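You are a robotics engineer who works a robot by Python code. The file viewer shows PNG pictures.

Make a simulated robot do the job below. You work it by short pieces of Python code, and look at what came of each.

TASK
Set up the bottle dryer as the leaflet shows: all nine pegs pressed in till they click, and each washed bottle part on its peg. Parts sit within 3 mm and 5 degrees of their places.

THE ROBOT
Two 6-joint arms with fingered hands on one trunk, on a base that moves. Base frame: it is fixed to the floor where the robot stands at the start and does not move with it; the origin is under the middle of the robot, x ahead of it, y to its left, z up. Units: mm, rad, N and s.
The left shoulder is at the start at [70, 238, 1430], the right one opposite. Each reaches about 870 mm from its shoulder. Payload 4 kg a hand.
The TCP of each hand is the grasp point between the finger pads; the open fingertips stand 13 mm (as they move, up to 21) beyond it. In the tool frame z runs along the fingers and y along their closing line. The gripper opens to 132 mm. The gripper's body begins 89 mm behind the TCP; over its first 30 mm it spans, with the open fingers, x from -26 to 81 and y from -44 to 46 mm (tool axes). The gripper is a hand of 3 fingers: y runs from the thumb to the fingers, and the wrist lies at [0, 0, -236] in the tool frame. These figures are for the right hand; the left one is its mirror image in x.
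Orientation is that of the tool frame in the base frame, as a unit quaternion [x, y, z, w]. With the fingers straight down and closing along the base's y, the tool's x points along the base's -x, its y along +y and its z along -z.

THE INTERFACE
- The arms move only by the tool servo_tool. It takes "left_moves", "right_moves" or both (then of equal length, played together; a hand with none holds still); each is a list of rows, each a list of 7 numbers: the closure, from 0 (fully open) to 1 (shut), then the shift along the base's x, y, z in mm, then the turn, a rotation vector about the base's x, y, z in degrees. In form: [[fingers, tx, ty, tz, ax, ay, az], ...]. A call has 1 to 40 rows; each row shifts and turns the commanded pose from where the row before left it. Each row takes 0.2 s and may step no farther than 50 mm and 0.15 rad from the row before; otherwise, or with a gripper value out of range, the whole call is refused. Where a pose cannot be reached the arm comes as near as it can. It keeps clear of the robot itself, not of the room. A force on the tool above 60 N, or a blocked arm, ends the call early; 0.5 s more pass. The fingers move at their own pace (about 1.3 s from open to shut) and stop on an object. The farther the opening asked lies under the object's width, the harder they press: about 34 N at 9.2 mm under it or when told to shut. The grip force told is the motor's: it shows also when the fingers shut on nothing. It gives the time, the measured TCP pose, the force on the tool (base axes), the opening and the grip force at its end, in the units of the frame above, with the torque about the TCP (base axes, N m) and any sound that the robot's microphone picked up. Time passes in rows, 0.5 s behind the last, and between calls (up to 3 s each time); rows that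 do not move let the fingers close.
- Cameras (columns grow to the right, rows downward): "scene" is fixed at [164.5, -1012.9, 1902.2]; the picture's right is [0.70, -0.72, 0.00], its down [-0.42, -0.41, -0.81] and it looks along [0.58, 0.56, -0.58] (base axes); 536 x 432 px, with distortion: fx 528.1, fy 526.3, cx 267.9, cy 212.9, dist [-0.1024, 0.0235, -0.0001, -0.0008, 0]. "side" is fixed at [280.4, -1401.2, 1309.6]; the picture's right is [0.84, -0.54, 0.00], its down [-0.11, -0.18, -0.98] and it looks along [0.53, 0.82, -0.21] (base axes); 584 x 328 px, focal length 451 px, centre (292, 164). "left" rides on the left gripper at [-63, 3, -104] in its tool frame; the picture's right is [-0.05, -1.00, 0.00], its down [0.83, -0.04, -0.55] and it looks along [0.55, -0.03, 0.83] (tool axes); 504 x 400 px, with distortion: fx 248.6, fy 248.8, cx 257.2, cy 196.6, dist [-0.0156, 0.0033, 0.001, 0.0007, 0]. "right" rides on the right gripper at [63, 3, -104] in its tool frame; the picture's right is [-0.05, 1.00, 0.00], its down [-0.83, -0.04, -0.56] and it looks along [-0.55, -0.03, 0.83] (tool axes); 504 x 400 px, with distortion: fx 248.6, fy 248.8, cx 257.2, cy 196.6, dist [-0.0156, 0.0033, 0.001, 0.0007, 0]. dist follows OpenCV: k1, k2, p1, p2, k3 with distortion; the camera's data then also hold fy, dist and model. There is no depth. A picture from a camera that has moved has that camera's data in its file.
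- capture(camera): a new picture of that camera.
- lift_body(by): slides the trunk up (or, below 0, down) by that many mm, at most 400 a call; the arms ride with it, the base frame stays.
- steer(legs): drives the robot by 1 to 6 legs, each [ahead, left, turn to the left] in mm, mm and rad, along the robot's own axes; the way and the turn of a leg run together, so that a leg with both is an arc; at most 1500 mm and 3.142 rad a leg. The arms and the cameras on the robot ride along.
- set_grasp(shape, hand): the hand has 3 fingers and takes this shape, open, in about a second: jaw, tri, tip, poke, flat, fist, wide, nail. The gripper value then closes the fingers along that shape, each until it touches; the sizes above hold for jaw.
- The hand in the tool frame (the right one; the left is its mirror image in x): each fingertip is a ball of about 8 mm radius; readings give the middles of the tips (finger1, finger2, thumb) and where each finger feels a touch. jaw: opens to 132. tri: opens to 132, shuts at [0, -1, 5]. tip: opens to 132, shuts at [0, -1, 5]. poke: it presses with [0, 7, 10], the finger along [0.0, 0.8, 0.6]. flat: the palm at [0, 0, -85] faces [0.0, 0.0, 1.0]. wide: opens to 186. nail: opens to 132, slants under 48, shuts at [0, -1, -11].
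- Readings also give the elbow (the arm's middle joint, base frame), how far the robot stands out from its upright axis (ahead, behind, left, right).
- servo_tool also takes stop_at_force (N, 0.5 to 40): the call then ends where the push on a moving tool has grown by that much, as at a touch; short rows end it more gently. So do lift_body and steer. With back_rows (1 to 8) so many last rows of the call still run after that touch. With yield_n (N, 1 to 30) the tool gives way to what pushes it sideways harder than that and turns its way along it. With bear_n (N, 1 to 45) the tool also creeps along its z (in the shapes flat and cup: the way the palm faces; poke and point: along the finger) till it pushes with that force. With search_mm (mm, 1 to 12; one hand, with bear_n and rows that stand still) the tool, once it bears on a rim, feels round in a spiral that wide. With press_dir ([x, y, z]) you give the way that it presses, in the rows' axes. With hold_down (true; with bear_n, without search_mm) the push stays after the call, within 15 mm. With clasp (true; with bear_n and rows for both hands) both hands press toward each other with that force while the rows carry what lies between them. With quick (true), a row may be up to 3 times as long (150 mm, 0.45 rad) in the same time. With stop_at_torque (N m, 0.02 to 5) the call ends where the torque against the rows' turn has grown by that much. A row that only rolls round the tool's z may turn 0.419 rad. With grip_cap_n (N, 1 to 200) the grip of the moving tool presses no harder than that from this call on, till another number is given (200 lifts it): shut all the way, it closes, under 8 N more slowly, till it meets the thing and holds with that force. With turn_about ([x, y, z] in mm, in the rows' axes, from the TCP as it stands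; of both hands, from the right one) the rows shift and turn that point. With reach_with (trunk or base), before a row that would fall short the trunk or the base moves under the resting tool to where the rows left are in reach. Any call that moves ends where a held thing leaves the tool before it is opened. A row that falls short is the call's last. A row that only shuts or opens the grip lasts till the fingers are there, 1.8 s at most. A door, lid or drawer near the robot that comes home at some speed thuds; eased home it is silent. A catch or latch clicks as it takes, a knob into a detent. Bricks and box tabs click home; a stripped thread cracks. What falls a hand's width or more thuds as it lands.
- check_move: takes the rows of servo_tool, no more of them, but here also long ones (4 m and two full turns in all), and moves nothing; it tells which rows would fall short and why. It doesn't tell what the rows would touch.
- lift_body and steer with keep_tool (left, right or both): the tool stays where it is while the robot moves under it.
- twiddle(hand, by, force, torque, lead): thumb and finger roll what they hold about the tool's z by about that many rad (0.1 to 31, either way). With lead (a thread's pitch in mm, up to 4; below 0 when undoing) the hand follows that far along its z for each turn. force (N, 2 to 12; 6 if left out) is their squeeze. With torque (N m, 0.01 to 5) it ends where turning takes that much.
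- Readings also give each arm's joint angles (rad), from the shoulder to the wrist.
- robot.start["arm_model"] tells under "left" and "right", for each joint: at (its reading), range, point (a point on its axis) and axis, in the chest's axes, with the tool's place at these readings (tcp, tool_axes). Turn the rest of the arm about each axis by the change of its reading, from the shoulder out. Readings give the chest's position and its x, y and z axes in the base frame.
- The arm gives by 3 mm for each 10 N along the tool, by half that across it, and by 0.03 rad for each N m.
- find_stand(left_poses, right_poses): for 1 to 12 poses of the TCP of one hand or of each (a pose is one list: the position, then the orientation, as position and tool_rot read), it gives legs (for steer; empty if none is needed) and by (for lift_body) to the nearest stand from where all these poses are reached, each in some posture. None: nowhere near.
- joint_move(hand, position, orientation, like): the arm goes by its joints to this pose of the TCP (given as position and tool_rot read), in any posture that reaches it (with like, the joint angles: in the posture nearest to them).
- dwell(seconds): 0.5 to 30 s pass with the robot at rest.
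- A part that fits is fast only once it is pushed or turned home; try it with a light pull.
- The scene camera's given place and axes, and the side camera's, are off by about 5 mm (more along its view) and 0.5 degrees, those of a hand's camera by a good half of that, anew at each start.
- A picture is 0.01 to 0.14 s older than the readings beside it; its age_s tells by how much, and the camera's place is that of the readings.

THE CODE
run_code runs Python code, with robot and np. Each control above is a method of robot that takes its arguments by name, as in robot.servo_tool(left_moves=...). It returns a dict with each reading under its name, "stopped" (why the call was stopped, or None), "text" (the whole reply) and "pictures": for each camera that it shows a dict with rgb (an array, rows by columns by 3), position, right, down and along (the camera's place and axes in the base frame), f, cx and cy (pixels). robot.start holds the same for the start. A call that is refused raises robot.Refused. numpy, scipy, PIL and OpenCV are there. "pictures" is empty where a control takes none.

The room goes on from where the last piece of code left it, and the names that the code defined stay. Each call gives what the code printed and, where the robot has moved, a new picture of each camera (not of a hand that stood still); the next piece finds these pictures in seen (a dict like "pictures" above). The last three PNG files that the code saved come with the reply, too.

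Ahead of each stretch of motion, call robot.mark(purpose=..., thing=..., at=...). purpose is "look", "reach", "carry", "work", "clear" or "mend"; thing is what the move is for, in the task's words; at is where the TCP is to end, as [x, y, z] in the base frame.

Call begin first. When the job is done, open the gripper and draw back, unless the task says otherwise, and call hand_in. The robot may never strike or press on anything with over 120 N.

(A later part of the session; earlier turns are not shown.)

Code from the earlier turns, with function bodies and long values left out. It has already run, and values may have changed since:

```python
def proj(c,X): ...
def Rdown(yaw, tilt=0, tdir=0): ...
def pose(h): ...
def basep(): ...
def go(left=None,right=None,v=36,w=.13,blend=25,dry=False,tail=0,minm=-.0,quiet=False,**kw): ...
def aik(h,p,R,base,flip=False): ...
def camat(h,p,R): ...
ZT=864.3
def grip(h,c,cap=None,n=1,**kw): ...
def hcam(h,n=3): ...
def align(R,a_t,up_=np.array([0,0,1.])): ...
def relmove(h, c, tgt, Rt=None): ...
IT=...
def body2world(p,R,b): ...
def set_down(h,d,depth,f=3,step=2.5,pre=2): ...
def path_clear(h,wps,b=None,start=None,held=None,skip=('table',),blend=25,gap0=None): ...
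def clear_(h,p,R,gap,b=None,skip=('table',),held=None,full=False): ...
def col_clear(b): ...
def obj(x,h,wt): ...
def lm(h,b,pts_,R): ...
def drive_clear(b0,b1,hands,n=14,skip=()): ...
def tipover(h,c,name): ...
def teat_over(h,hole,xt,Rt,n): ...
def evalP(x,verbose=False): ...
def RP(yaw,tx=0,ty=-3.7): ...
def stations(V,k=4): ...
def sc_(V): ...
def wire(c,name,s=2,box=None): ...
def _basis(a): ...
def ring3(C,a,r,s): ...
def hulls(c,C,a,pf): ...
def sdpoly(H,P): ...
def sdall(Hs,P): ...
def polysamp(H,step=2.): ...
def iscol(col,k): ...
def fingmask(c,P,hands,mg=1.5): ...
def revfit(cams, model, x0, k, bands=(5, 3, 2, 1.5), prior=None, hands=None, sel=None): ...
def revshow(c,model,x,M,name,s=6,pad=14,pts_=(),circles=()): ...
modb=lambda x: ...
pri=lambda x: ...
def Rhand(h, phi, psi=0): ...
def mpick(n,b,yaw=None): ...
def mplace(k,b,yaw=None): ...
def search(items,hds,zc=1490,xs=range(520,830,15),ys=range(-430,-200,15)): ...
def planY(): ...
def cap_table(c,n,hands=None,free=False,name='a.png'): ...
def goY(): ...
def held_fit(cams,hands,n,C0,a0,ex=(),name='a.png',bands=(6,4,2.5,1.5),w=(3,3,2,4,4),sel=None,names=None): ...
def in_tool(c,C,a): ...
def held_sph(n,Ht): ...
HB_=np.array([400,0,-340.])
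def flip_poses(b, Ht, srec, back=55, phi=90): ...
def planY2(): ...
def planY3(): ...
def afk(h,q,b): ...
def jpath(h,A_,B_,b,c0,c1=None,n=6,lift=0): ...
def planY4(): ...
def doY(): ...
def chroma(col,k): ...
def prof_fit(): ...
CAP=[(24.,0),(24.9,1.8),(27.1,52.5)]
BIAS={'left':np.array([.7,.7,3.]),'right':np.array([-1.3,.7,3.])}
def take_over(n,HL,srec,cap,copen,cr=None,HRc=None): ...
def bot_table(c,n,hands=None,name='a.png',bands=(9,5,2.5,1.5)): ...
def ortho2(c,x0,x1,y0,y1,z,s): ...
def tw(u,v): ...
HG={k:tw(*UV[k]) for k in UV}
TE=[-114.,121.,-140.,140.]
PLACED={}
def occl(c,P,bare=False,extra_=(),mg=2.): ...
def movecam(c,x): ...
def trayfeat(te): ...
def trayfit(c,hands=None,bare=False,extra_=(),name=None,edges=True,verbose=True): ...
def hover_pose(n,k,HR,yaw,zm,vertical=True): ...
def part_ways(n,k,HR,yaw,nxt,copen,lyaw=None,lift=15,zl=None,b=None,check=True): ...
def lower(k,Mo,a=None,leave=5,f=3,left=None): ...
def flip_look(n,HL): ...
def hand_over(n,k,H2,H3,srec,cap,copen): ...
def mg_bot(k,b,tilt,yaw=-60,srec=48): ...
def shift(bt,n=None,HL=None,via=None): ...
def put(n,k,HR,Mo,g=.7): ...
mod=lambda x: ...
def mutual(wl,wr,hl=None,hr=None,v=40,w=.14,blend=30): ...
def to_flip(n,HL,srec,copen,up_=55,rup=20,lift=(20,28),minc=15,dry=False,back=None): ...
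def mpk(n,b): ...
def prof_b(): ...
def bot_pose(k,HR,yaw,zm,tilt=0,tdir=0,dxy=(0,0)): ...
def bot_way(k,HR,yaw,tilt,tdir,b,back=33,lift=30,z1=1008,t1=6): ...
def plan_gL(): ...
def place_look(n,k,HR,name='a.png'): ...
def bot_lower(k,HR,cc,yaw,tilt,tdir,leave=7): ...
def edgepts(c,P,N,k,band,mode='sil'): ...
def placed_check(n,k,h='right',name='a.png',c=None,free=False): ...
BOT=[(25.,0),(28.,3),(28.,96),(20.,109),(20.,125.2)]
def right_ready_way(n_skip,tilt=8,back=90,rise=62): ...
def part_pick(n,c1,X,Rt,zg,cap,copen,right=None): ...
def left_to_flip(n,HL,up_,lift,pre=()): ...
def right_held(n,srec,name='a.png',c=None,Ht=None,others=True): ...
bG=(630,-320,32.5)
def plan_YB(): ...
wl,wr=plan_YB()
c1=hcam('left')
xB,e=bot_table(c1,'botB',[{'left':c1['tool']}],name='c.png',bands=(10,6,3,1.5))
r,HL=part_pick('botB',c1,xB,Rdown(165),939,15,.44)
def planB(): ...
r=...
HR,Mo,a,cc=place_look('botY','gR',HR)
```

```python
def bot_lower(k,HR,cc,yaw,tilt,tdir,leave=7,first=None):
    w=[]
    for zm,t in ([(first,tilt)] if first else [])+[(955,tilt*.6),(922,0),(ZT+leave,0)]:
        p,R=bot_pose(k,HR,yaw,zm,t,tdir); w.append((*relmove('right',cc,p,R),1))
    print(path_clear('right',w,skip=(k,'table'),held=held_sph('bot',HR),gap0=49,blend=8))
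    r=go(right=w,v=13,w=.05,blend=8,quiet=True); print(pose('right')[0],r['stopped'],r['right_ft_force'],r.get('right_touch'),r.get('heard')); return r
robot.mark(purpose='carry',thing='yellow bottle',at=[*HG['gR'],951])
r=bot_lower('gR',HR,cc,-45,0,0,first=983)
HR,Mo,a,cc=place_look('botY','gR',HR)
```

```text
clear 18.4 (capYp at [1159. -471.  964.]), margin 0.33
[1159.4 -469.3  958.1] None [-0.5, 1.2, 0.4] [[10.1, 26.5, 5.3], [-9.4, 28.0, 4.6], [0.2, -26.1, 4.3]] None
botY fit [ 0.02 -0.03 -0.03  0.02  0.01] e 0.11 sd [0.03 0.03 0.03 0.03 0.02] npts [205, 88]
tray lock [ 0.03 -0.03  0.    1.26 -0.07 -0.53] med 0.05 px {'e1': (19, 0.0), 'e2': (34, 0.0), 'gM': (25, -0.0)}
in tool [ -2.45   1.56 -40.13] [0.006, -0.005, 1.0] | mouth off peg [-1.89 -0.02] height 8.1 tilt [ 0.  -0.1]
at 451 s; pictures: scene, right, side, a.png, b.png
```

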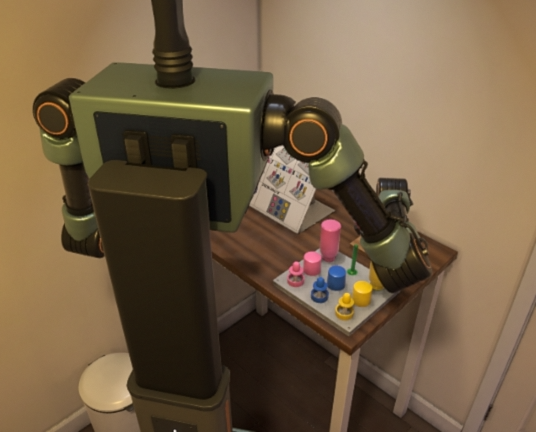

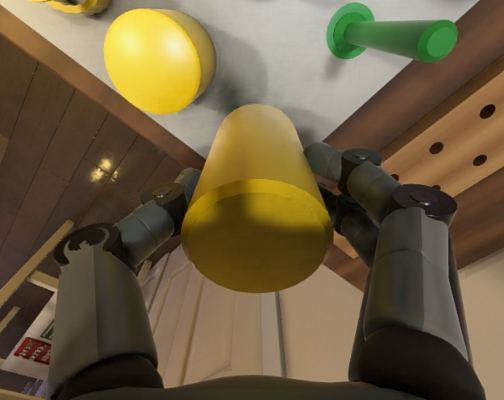

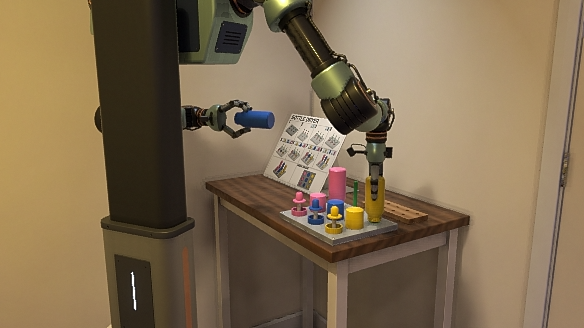

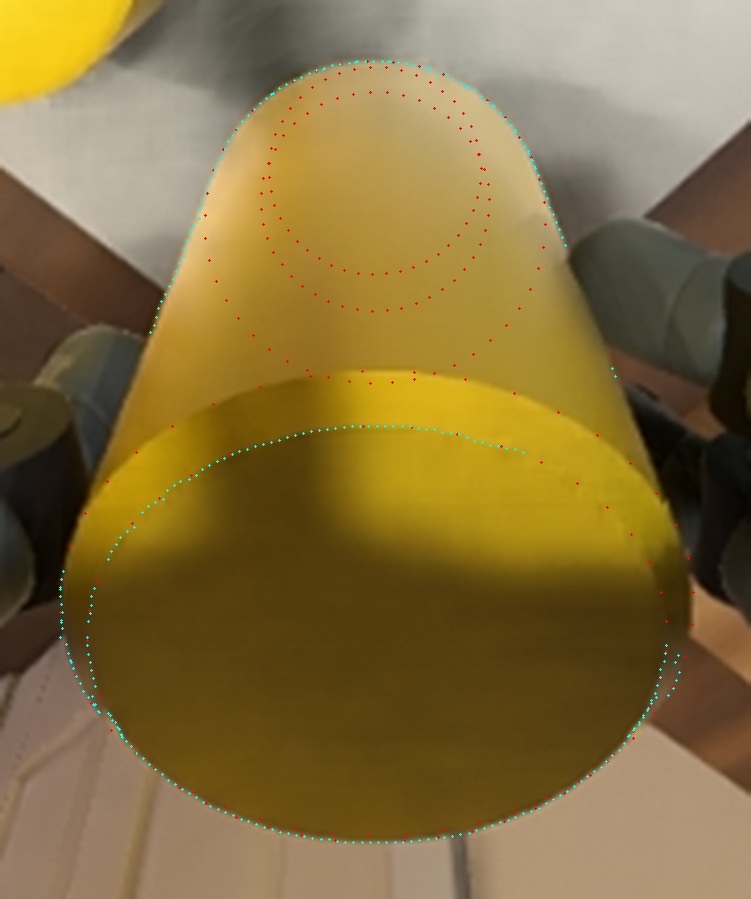

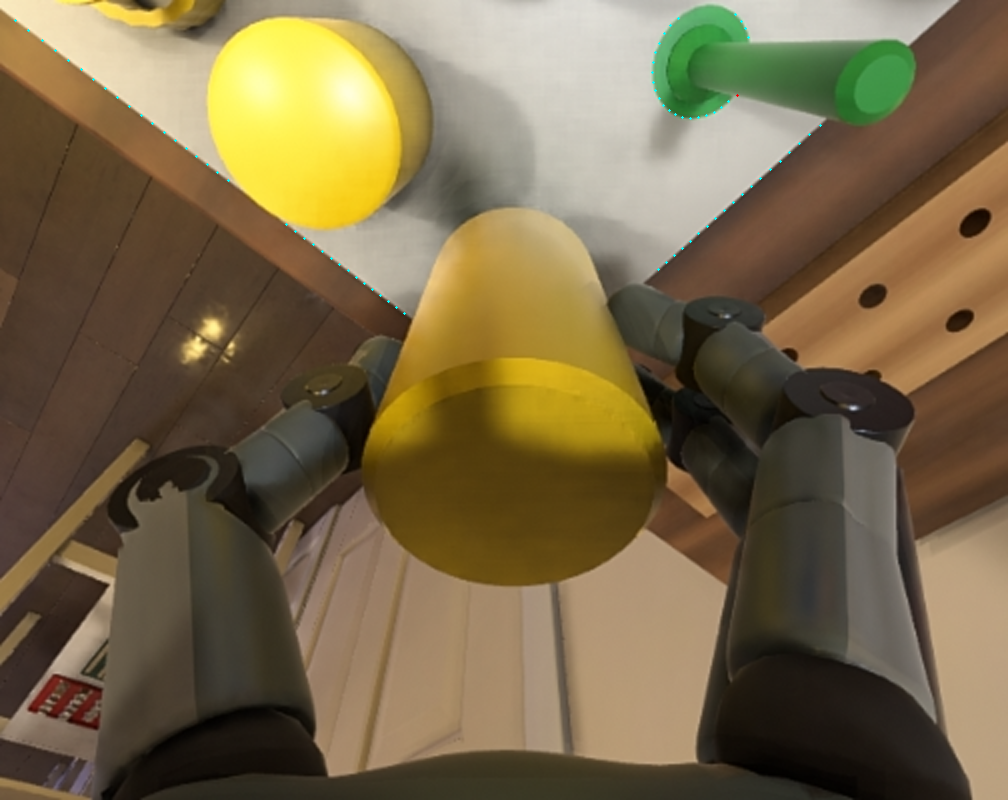

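```python
r=set_down('right',(HG['gR']-Mo[:2])*.75,16,f=2,step=1.5,pre=2.5)
HR,Mo,a,cc=place_look('botY','gR',HR)
```

```text
down 8.4 [1160.9 -470.7  949.7] F [-0.4, -0.3, 0.3] [[9.9, 27.5, 4.8], [-9.9, 28.0, 5.2], [0.0, -26.4, 4.0]] stopped in row 7 (right hand): None
botY fit [ 0.06  0.05 -0.15 -0.07  0.16] e 0.13 sd [0.03 0.03 0.03 0.03 0.02] npts [207, 93]
tray lock [ 0.03 -0.04  0.02  0.8   0.86  0.71] med 0.05 px {'e1': (19, 0.0), 'e2': (31, -0.0), 'gM': (24, -0.0)}
in tool [ -2.64   1.56 -40.27] [0.009, -0.006, 1.0] | mouth off peg [-0.48  0.47] height 0.9 tilt [-0.2 -0.1]
at 453 s; pictures: scene, right, side, a.png, b.png
```

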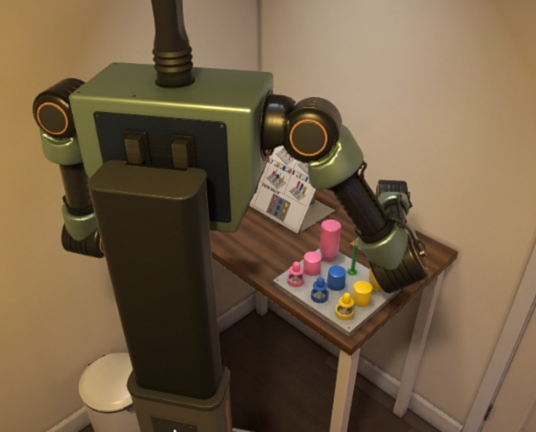

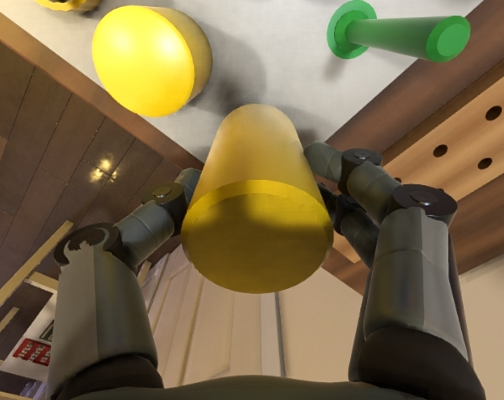

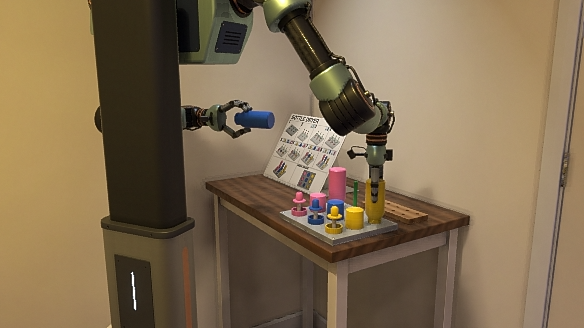

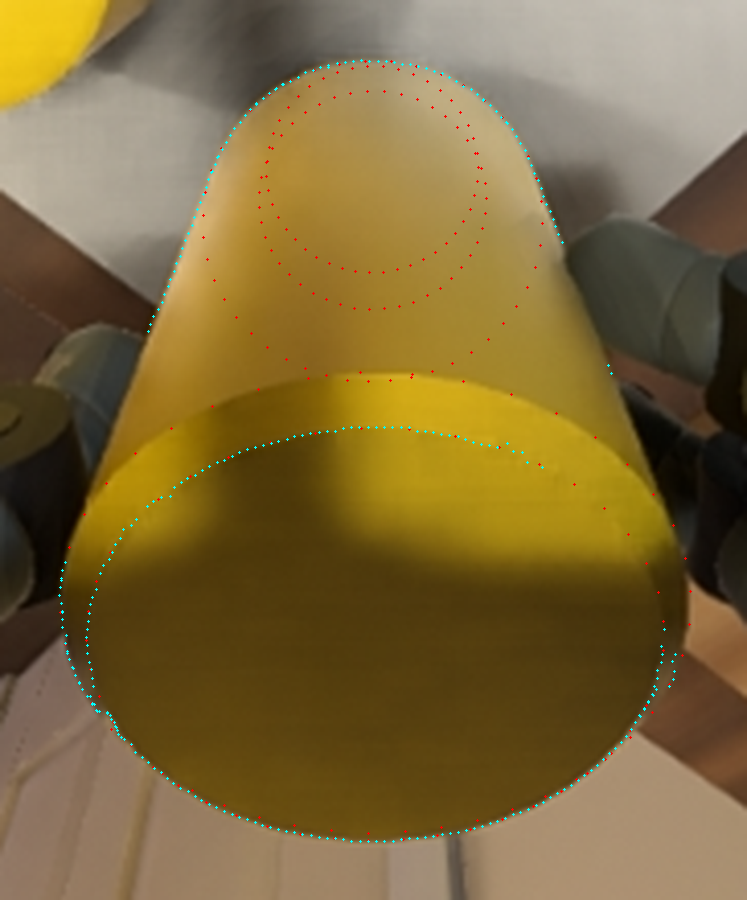

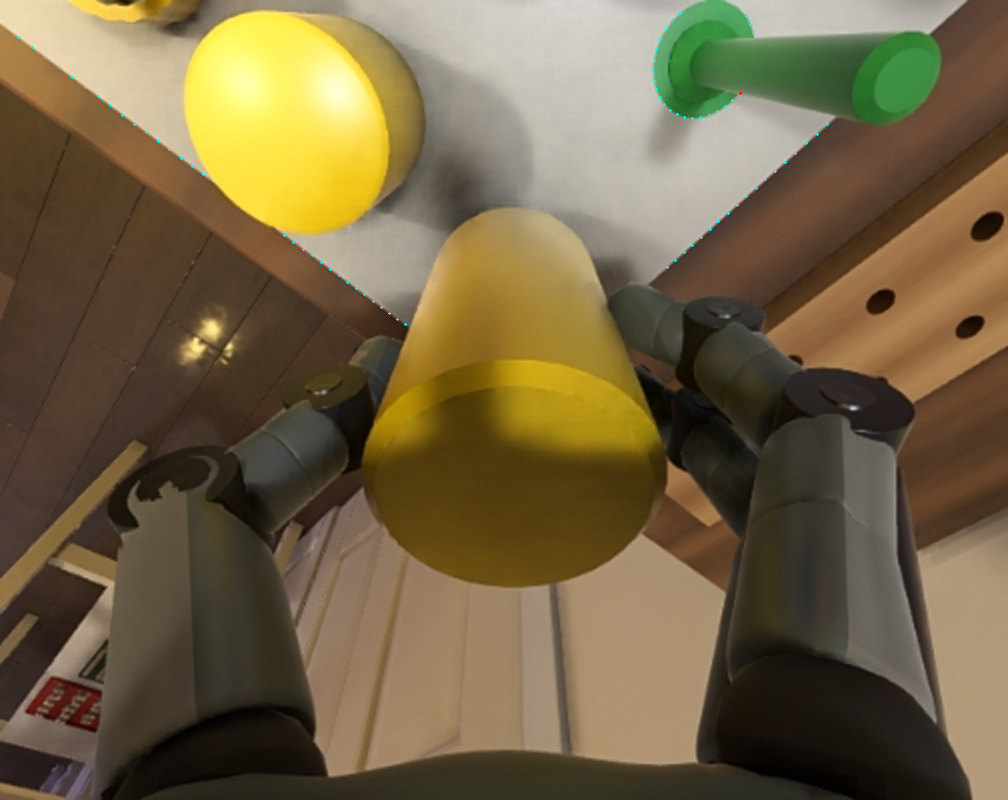

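```python
robot.mark(purpose='clear',thing='yellow bottle',at=[*HG['gR'],1030])
r=grip('right',.44); print(r['right_finger_gap'],r.get('right_touch'),r.get('heard'))
x,cc=placed_check('botY','gR')
def ready_way2(rise=85,lift=30):
    b=basep(); pr,Rr=pose('right'); pl,Rl=pose('left'); C=pl+Rl@(HL[0]-BIAS['left']); a=Rl@HL[1]
    Rg=align(body2world(HB_,Rhand('right',0),b)[1],np.array([0,0,1.]),a); Rd=(C+a*(46-4.5-85),Rg)
    s2=(pr+[0,0,rise],Rr); return [(*s2,.44)]+jpath('right',s2,Rd,b,.44,lift=lift)
wr=ready_way2()
print(path_clear('right',wr,skip=('botYp',),blend=15),path_clear('right',wr[1:],start=wr[0][:2],skip=(),blend=15),mutual([(*pose('left'),1)],wr,held_sph('botB',HL)))
```

```text
72.3 None None
tray lock [ 0.05 -0.07  0.03  0.69  0.78  0.74] med 0.05 px {'e1': (25, 0.0), 'e2': (31, 0.0), 'gM': (24, -0.0)}
botY on gR off [0.66 0.39] dz [0.64] e 0.29 [0.02 0.03 0.03]
clear 26.0 (capYp at [1161. -471.  950.]), margin 0.38 clear 31.6 (botYp at [1159. -469. 1035.]), margin 0.39 [281, 279, 275, 267, 257, 240, 225, 211, 183, 153, 125, 99, 77, 58, 44, 38, 34]
at 454 s; pictures: scene, right, side, b.png, a.png
```

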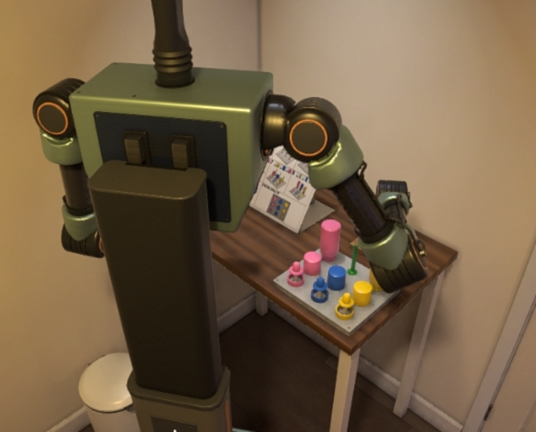

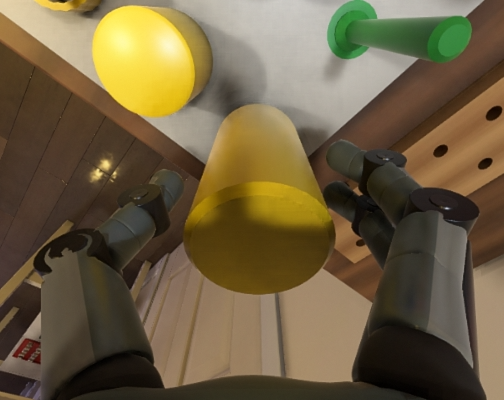

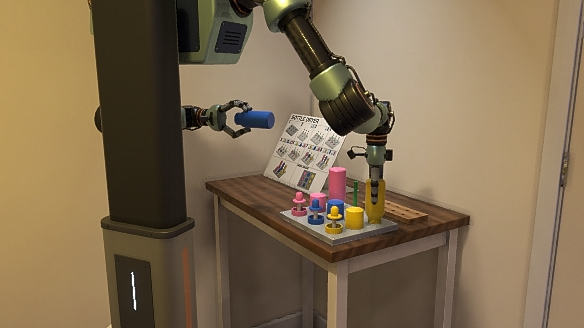

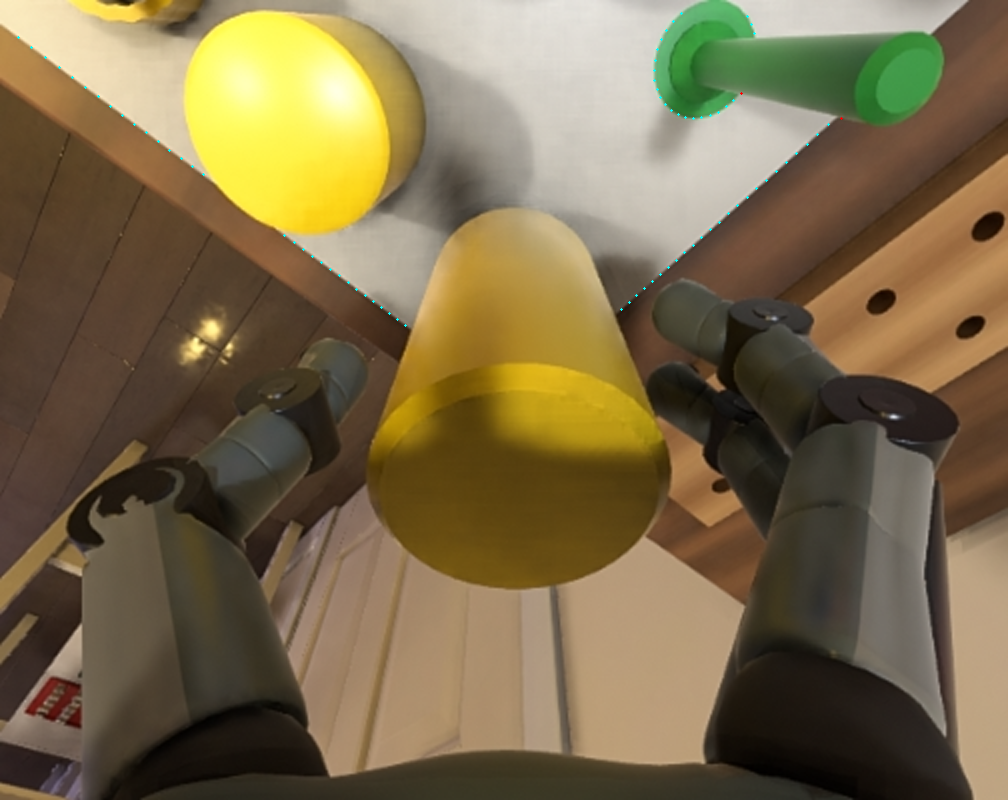

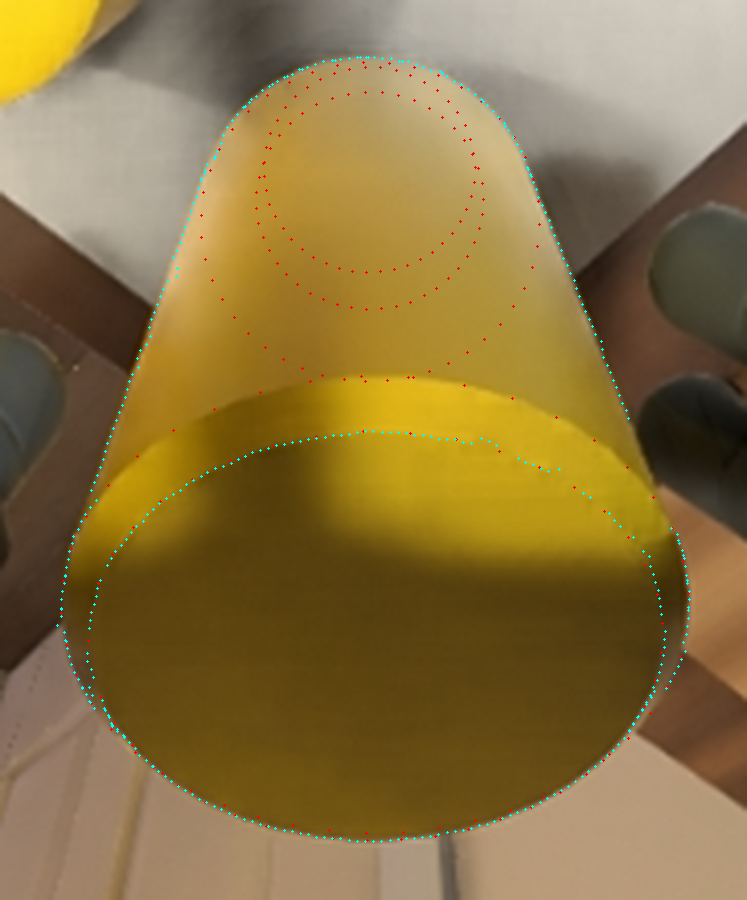

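```python
robot.mark(purpose='reach',thing='blue bottle',at=wr[-1][0].tolist())
r=go(right=wr,v=32,w=.14,blend=15,quiet=True); print(r['stopped'],r.get('right_touch'),r.get('heard'))
H2,H3,cl,cr=flip_look('botB',HL)
```

```text
None None None
botB fit [ 0.6  -0.62 -1.07  0.45 -0.45] e 0.16 sd [0.03 0.06 0.07 0.03 0.06] npts [214]
left tool [ 0.45  0.03 88.36] [0.015, 0.002, -1.0]
botB fit [-1.08  1.06  0.73 -0.46  0.97] e 0.06 sd [0.08 0.05 0.13 0.1  0.06] npts [154]
right tool: by left [-1.28  0.78 46.95] by right [-0.7   0.78 47.7 ] [-0.004, -0.01, 1.0]
at 458 s; pictures: scene, right, side, a.png, b.png
```

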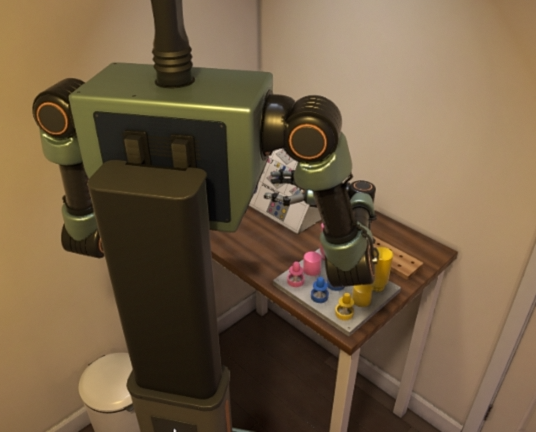

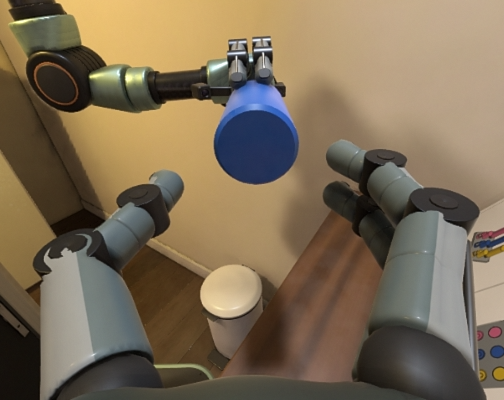

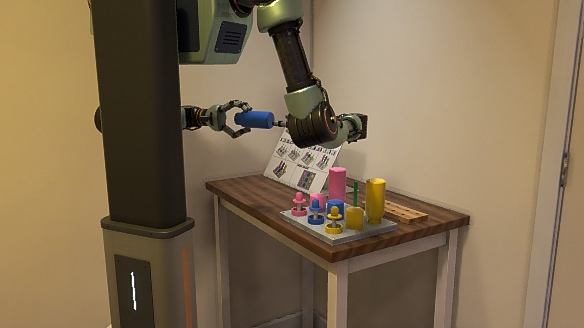

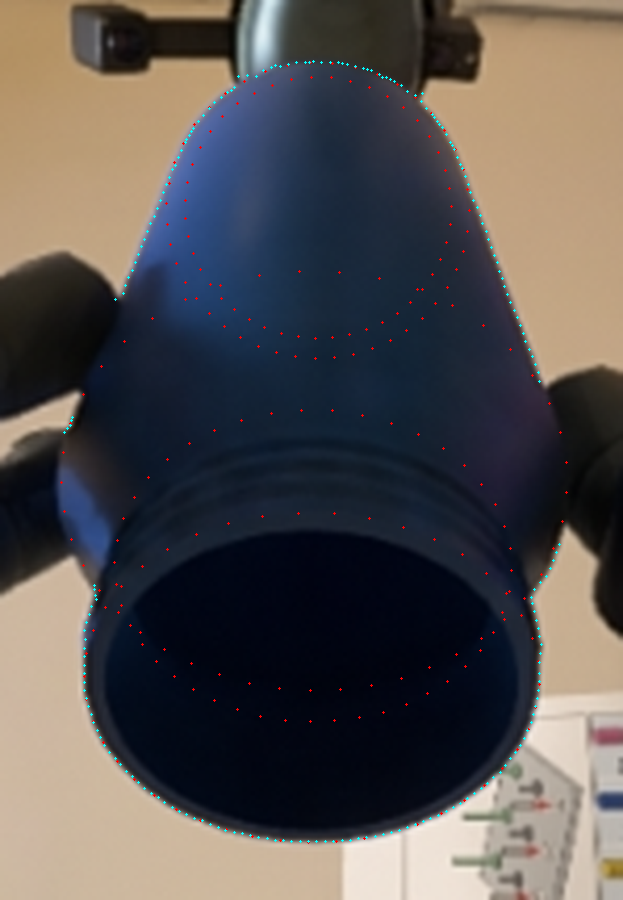

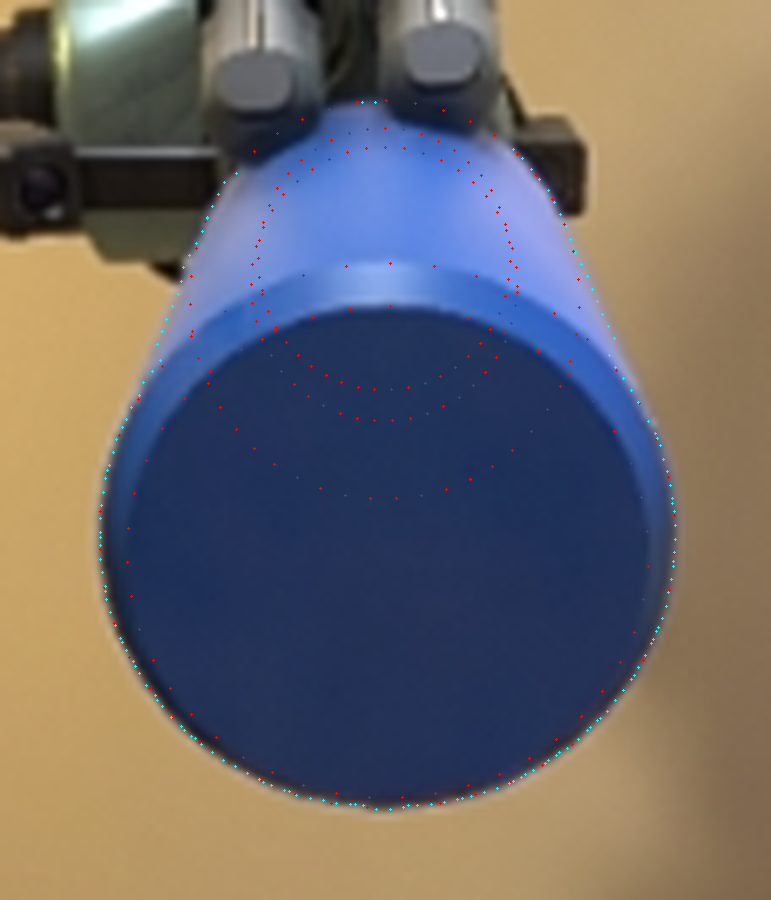

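```python
HR=hand_over('botB','gM',H2,H3,46,15,.44)
def vis(p,R,gap=49):
    c=camat('right',p,R); c['rgb']=cr['rgb']; X,D,tag=trayfeat(TE); P=proj(c,X); dep=(X-c['position'])@c['along']
    idx=np.where((dep>30)&(P[:,0]>6)&(P[:,0]<498)&(P[:,1]>6)&(P[:,1]<378))[0]
    idx=idx[~occl(c,P[idx],False,[(p+R@HR[0],R@HR[1],BOT)],1.2)&~fingmask(c,P[idx],{'right':(p,R)},4)]
    return {str(t):int((tag[idx]==t).sum()) for t in np.unique(tag[idx])}
b=basep()
for yaw in (-45,-55,-65,-75,-90,-105,-120):
    pz=bot_pose('gM',HR,yaw,ZT); ph=bot_pose('gM',HR,yaw,983,6,b[2])
    print(yaw,clear_('right',*pz,74,b,skip=('gM','table'),full=True)[:2],round(aik('right',*ph,b)[1],2),vis(*bot_pose('gM',HR,yaw,ZT+7)),vis(*ph))
```

```text
left says [-0.61 -0.51 42.27] right cam says [ 0.6   0.08 44.7 ]
[ 976.  -117.8 1148.2] [ 976.14 -117.7  1147.02] None None [0.2, -0.4, -0.7] [-0.3, 0.5, -1.5]
left gap 47.1 grip 14.9 touch [[-8.8, 26.5, 5.1], [9.4, 26.8, 4.8], [0.0, -27.3, 3.5]] F [-0.17 -0.1  -0.26] M [0.02, 0.0, -0.02]
right gap 48.7 grip 15.1 touch [[10.4, 28.0, 4.6], [-9.0, 27.4, 5.5], [0.0, -25.8, 4.6]] F [ 0.23  0.18 -0.02] M [-0.02, 0.04, 0.02]
None None
None 74.4 None 48.7 [[9.5, 28.2, 5.5], [-9.0, 28.1, 4.9], [-0.2, -26.2, 4.1]] None
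botB fit [-0.05 -0.26 -0.72 -0.7   0.76] e 0.15 sd [0.03 0.03 0.03 0.02 0.03] npts [207, 77]
closed end [ -1.71   2.09 -39.21] axis [0.012, -0.013, 1.0] mouth [-0.19  0.42 85.96]
-45 [(10.4, 'botPp'), (24.7, 'botYp')] 0.18 {'e1': 10, 'e2': 8} {'e0': 18, 'e1': 14, 'e2': 30, 'gM': 26}
-55 [(19.2, 'botPp'), (22.4, 'capBp')] 0.18 {'e1': 13, 'e2': 8} {'e0': 25, 'e1': 16, 'e2': 21, 'gM': 24}
-65 [(18.8, 'capBp'), (28.7, 'botPp')] 0.17 {'e1': 14, 'e2': 8} {'e0': 24, 'e1': 17, 'e2': 13, 'gM': 24}
-75 [(17.0, 'capBp'), (37.1, 'kM')] 0.16 {'e0': 12, 'e1': 15, 'e2': 4} {'e0': 30, 'e1': 18, 'e2': 11, 'gM': 22}
-90 [(16.4, 'capBp'), (35.1, 'kM')] 0.16 {'e0': 16, 'e1': 21} {'e0': 36, 'e1': 23, 'gM': 19}
-105 [(17.1, 'capBp'), (37.5, 'kM')] 0.15 {'e0': 14, 'e1': 22, 'e2': 7} {'e0': 29, 'e1': 28, 'e3': 13, 'gM': 17}
-120 [(20.9, 'capBp'), (28.9, 'botYp')] 0.14 {'e0': 19, 'e1': 25, 'e2': 6} {'e0': 19, 'e1': 40, 'e3': 34, 'gM': 16}
at 465 s; pictures: scene, right, left, side, a.png
```

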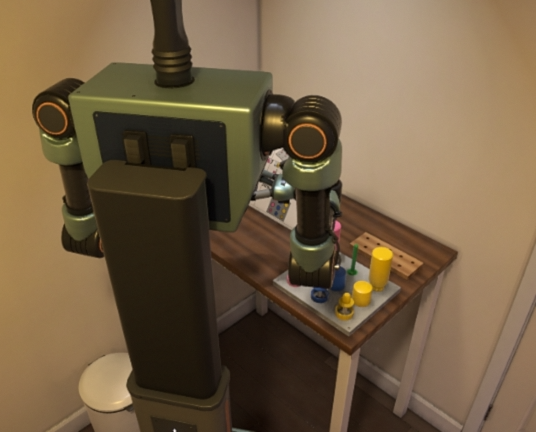

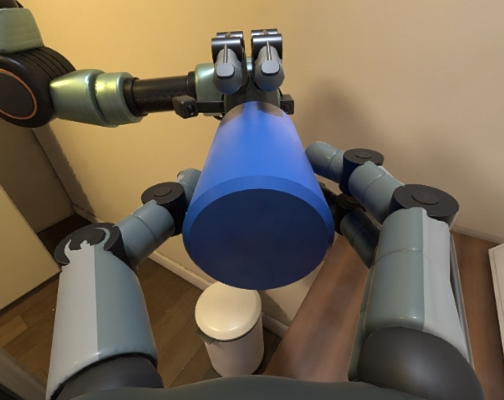

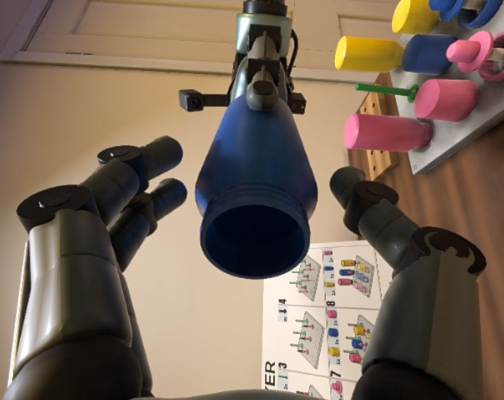

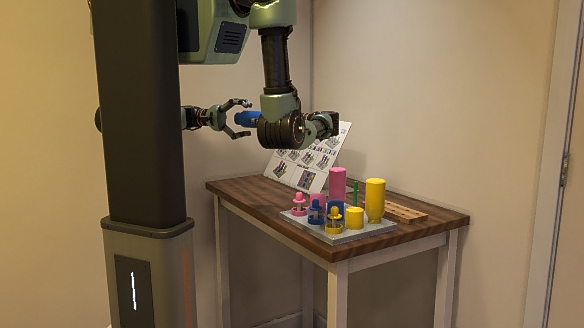

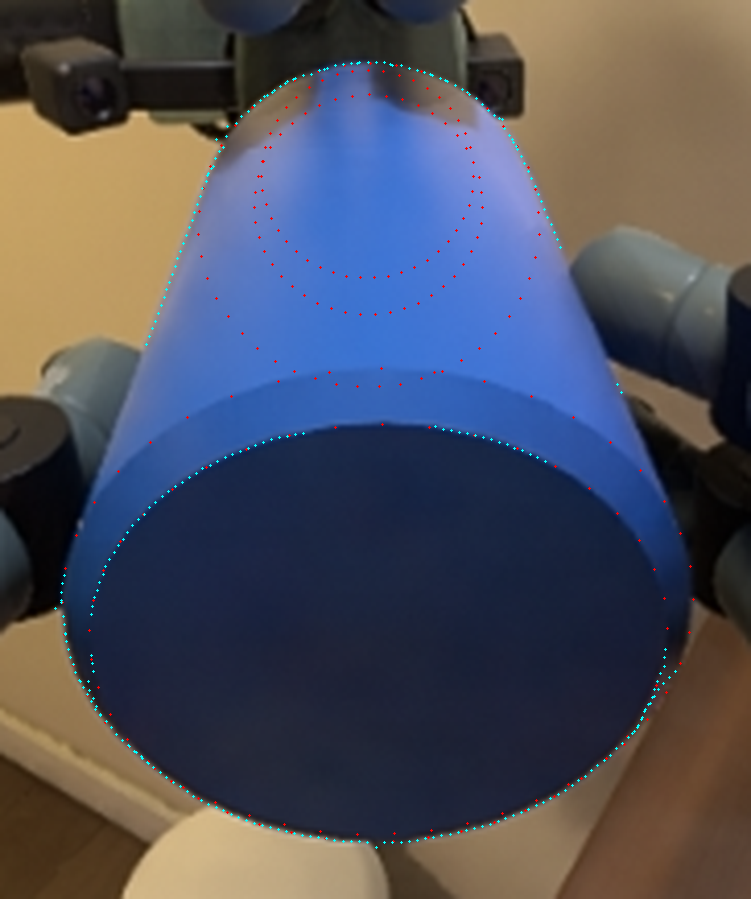

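```python
pl,Rl=pose('left'); wl=[(pl-Rl[:,2]*45,Rl,.44),(pl-Rl[:,2]*110,Rl,.44)]
for lift,z1,t1 in ((30,1008,6),(45,1015,6),(55,1020,8),(30,1025,8)):
    wr=bot_way('gM',HR,-65,6,b[2],b,lift=lift,z1=z1,t1=t1,back=38)
    print(lift,z1,path_clear('right',wr,held=held_sph('botB',HR),gap0=49,skip=('gM',),blend=20),path_clear('right',wr,held=held_sph('botB',HR),gap0=49,skip=(),blend=20),mutual(wl,wr,None,held_sph('botB',HR),v=36,w=.12,blend=20)[:8])
```

```text
30 1008 clear 21.8 (botPp at [1115. -352. 1085.]), margin 0.17 clear 13.2 (gM at [1156. -386. 1068.]), margin 0.17 [9, 8, 15, 13, 31, 49, 75, 105]
45 1015 clear 31.4 (botPp at [1119. -358. 1099.]), margin 0.17 clear 13.2 (gM at [1156. -386. 1068.]), margin 0.17 [9, 8, 15, 15, 33, 53, 76, 104]
55 1020 clear 38.9 (botYp at [1156. -386. 1068.]), margin 0.17 clear 13.2 (gM at [1156. -386. 1068.]), margin 0.17 [9, 8, 16, 17, 36, 57, 81, 110]
30 1025 clear 32.7 (botPp at [1111. -353. 1098.]), margin 0.17 clear 13.2 (gM at [1156. -386. 1068.]), margin 0.17 [9, 8, 15, 15, 35, 54, 81, 112]
at 465 s; pictures: none, as the robot has not moved
```

```python
wr=bot_way('gM',HR,-65,6,b[2],b,lift=50,z1=1018,t1=7,back=55)
s=path_clear('right',wr,held=held_sph('botB',HR),gap0=49,skip=('gM',),blend=20); m=mutual(wl,wr,None,held_sph('botB',HR),v=36,w=.12,blend=20); print(s,m[:8])
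args=go(left=wl,right=wr,v=36,w=.12,blend=20,dry=True)
assert 'every row is in reach' in robot.check_move(**args)['text'] and float(s.split()[1])>25 and min(m[3:])>18
r=go(left=wl,right=wr,v=36,w=.12,blend=20,quiet=True); print(r['stopped'],r.get('right_touch'),r.get('heard'),pose('left')[0],pose('right')[0])
HR,Mo,a,cc=place_look('botB','gM',HR)
def others(cc,names,h='right',extra=None):
    out={}
    for k in names:
        n=PLACED[k]; pf=CAP if n[0]=='c' else BOT; H=pf[-1][1]-(1.1 if n[0]=='c' else 0)
        mod=lambda x:((x[0],x[1],ZT+H),(0,0,-1),pf,[])
        def sel(c,P):
            m=np.zeros(len(P),bool); d0=np.linalg.norm(np.array([*HG[k],ZT+H/2])-c['position'])
            for k2,n2 in PLACED.items():
                p2=CAP if n2[0]=='c' else BOT
                if k2!=k: m|=sdall(hulls(c,(*HG[k2],ZT+p2[-1][1]),(0,0,-1),p2),P)<2 if np.linalg.norm(np.array([*HG[k2],ZT+H/2])-c['position'])<d0 and ((np.array([*HG[k2],ZT+p2[-1][1]])-c['position'])@c['along'])>45 else False
            if extra is not None: m|=sdall(hulls(c,*extra),P)<3
            return ~m
        try:
            x,e,M,sd=revfit([cc],mod,[*HG[k]],n[-1],prior=lambda x:(x-HG[k])*.02,hands=[{h:cc['tool']}],bands=(4,2.5,1.5),sel=sel); out[k]=(x-HG[k]).round(1).tolist(); print(k,out[k],'e',round(e,2),'sd',sd,'n',len(M[0][2]))
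        except Exception as ex_: print(k,ex_)
    return out
pb,Rb=cc['tool']; o=others(cc,['kR','kM','kL','gL'],extra=(pb+Rb@HR[0],Rb@HR[1],BOT))
```

```text
clear 36.6 (botPp at [1119. -361. 1103.]), margin 0.17 [9, 8, 16, 25, 40, 58, 77, 100]
left rows 19 min margin 0.243 at 0 q end [-0.07  0.41  0.    1.59  1.98 -1.55 -1.62] elbow [ 503.   32. 1194.]
right rows 19 min margin 0.170 at 19 q end [-0.06  0.53  0.    2.07  0.52 -1.84  0.38] elbow [ 915. -610. 1211.]
every row is in reach
left fingertips at the last pose, as now bent (base frame): [[884.0, 1.0, 1192.0], [904.0, 14.0, 1192.0], [893.0, 8.0, 1102.0]]
right fingertips at the last pose, as now bent (base frame): [[1180.0, -361.0, 1066.0], [1191.0, -382.0, 1066.0], [1127.0, -399.0, 1059.0]]
None [[9.7, 28.1, 5.0], [-8.8, 26.8, 5.9], [0.0, -25.9, 3.9]] None [ 891.3   10.7 1148.3] [1155.3 -385.8 1067.9]
botB fit [ 0.08  0.02  0.11 -0.04  0.03] e 0.15 sd [0.03 0.03 0.03 0.03 0.03] npts [193, 85]
tray lock [ 0.07 -0.09  0.15  2.83  1.06 -1.3 ] med 0.08 px {'e0': (22, -0.0), 'e1': (17, 0.1), 'e2': (13, -0.0), 'gM': (24, -0.1)}
in tool [ -1.82   2.05 -39.1 ] [0.013, -0.014, 1.0] | mouth off peg [ 1.78 -0.05] height 116.9 tilt [5.  3.1]
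kR [-0.2, -0.6] e 0.2 sd [0.08 0.08] n 95
kM [0.5, -0.5] e 0.18 sd [0.05 0.05] n 117
kL [2.4, 1.5] e 0.21 sd [0.73 0.32] n 9
gL [0.8, 0.8] e 0.19 sd [0.06 0.06] n 87
at 469 s; pictures: scene, right, left, side, a.png, b.png
```

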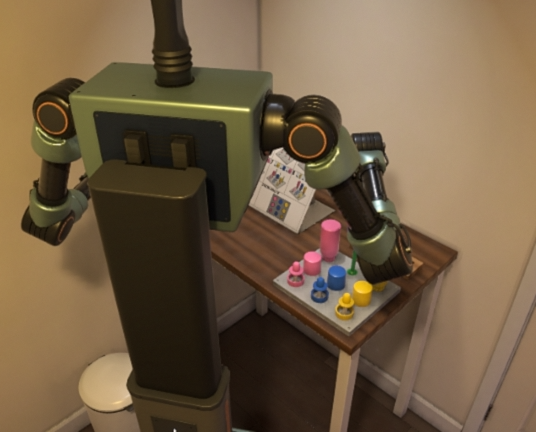

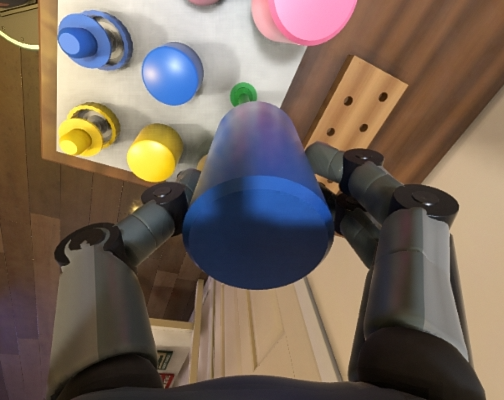

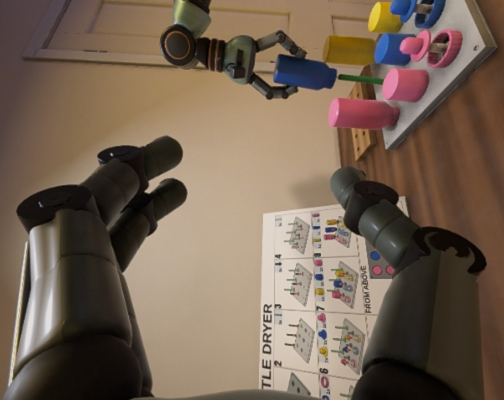

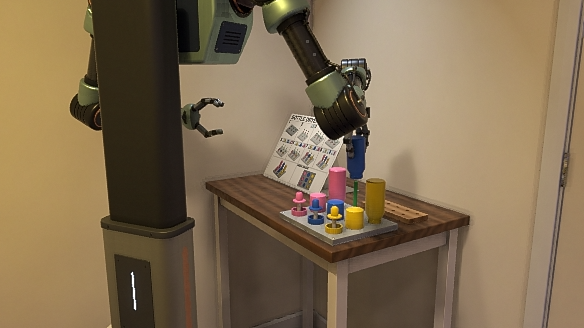

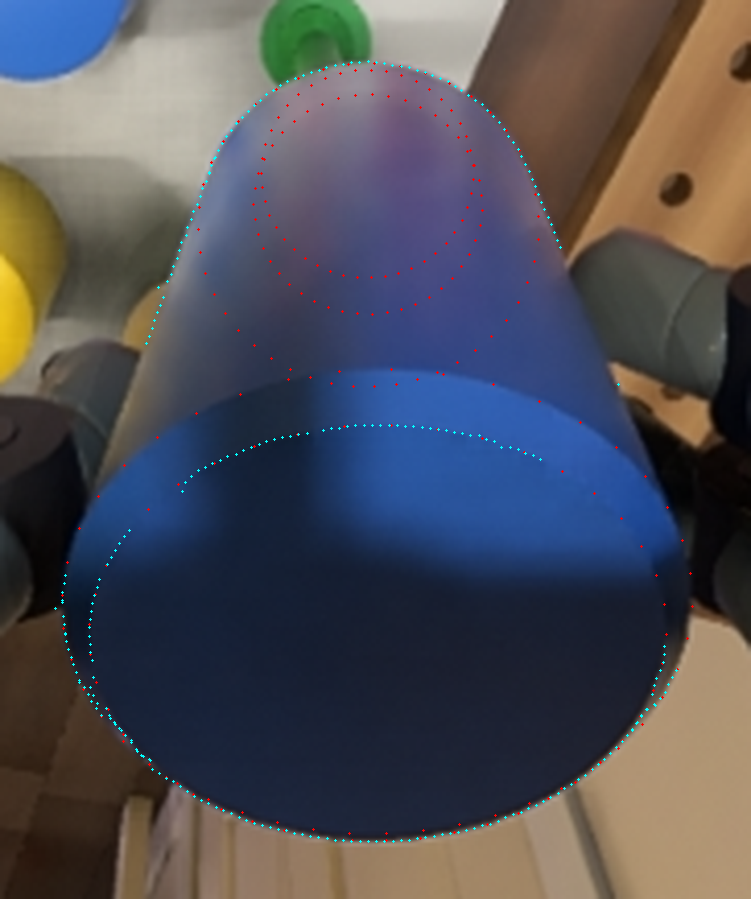

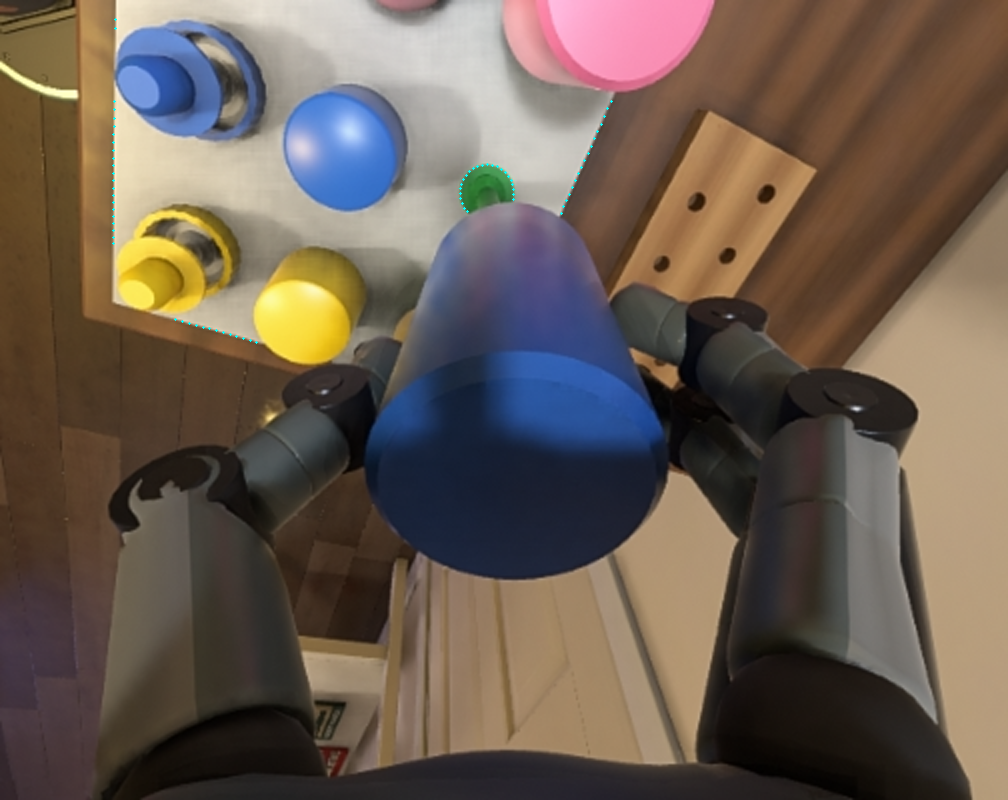

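```python
robot.mark(purpose='carry',thing='blue bottle',at=[*HG['gM'],951])
r=bot_lower('gM',HR,cc,-65,6,b[2])
HR,Mo,a,cc=place_look('botB','gM',HR)
pb,Rb=cc['tool']; o=others(cc,['kR','kM','kL','gL'],extra=(pb+Rb@HR[0],Rb@HR[1],BOT))
```

```text
clear 17.4 (capBp at [1161. -381.  966.]), margin 0.17
[1161.7 -381.7  956.4] None [0.0, -0.2, -0.5] [[10.5, 28.9, 4.7], [-8.8, 28.2, 5.5], [-0.2, -26.2, 4.4]] None
botB fit [-0.   -0.04 -0.03 -0.01 -0.  ] e 0.16 sd [0.03 0.03 0.03 0.03 0.03] npts [200, 68]
tray lock [ 0.04 -0.08  0.    0.86  0.39 -0.15] med 0.04 px {'e1': (13, -0.0), 'e2': (8, -0.0)}
in tool [ -1.84   2.08 -39.13] [0.013, -0.013, 1.0] | mouth off peg [-0.9  -0.64] height 6.3 tilt [0.2 0.1]
kR [-0.5, -1.4] e 0.17 sd [0.05 0.08] n 69
kM [0.1, -0.9] e 0.22 sd [0.03 0.04] n 172
kL [0.0, 0.0] e 0.0 sd [15. 15.] n 0
gL [1.3, 0.7] e 0.12 sd [0.02 0.02] n 150
at 471 s; pictures: scene, right, side, a.png, b.png
```

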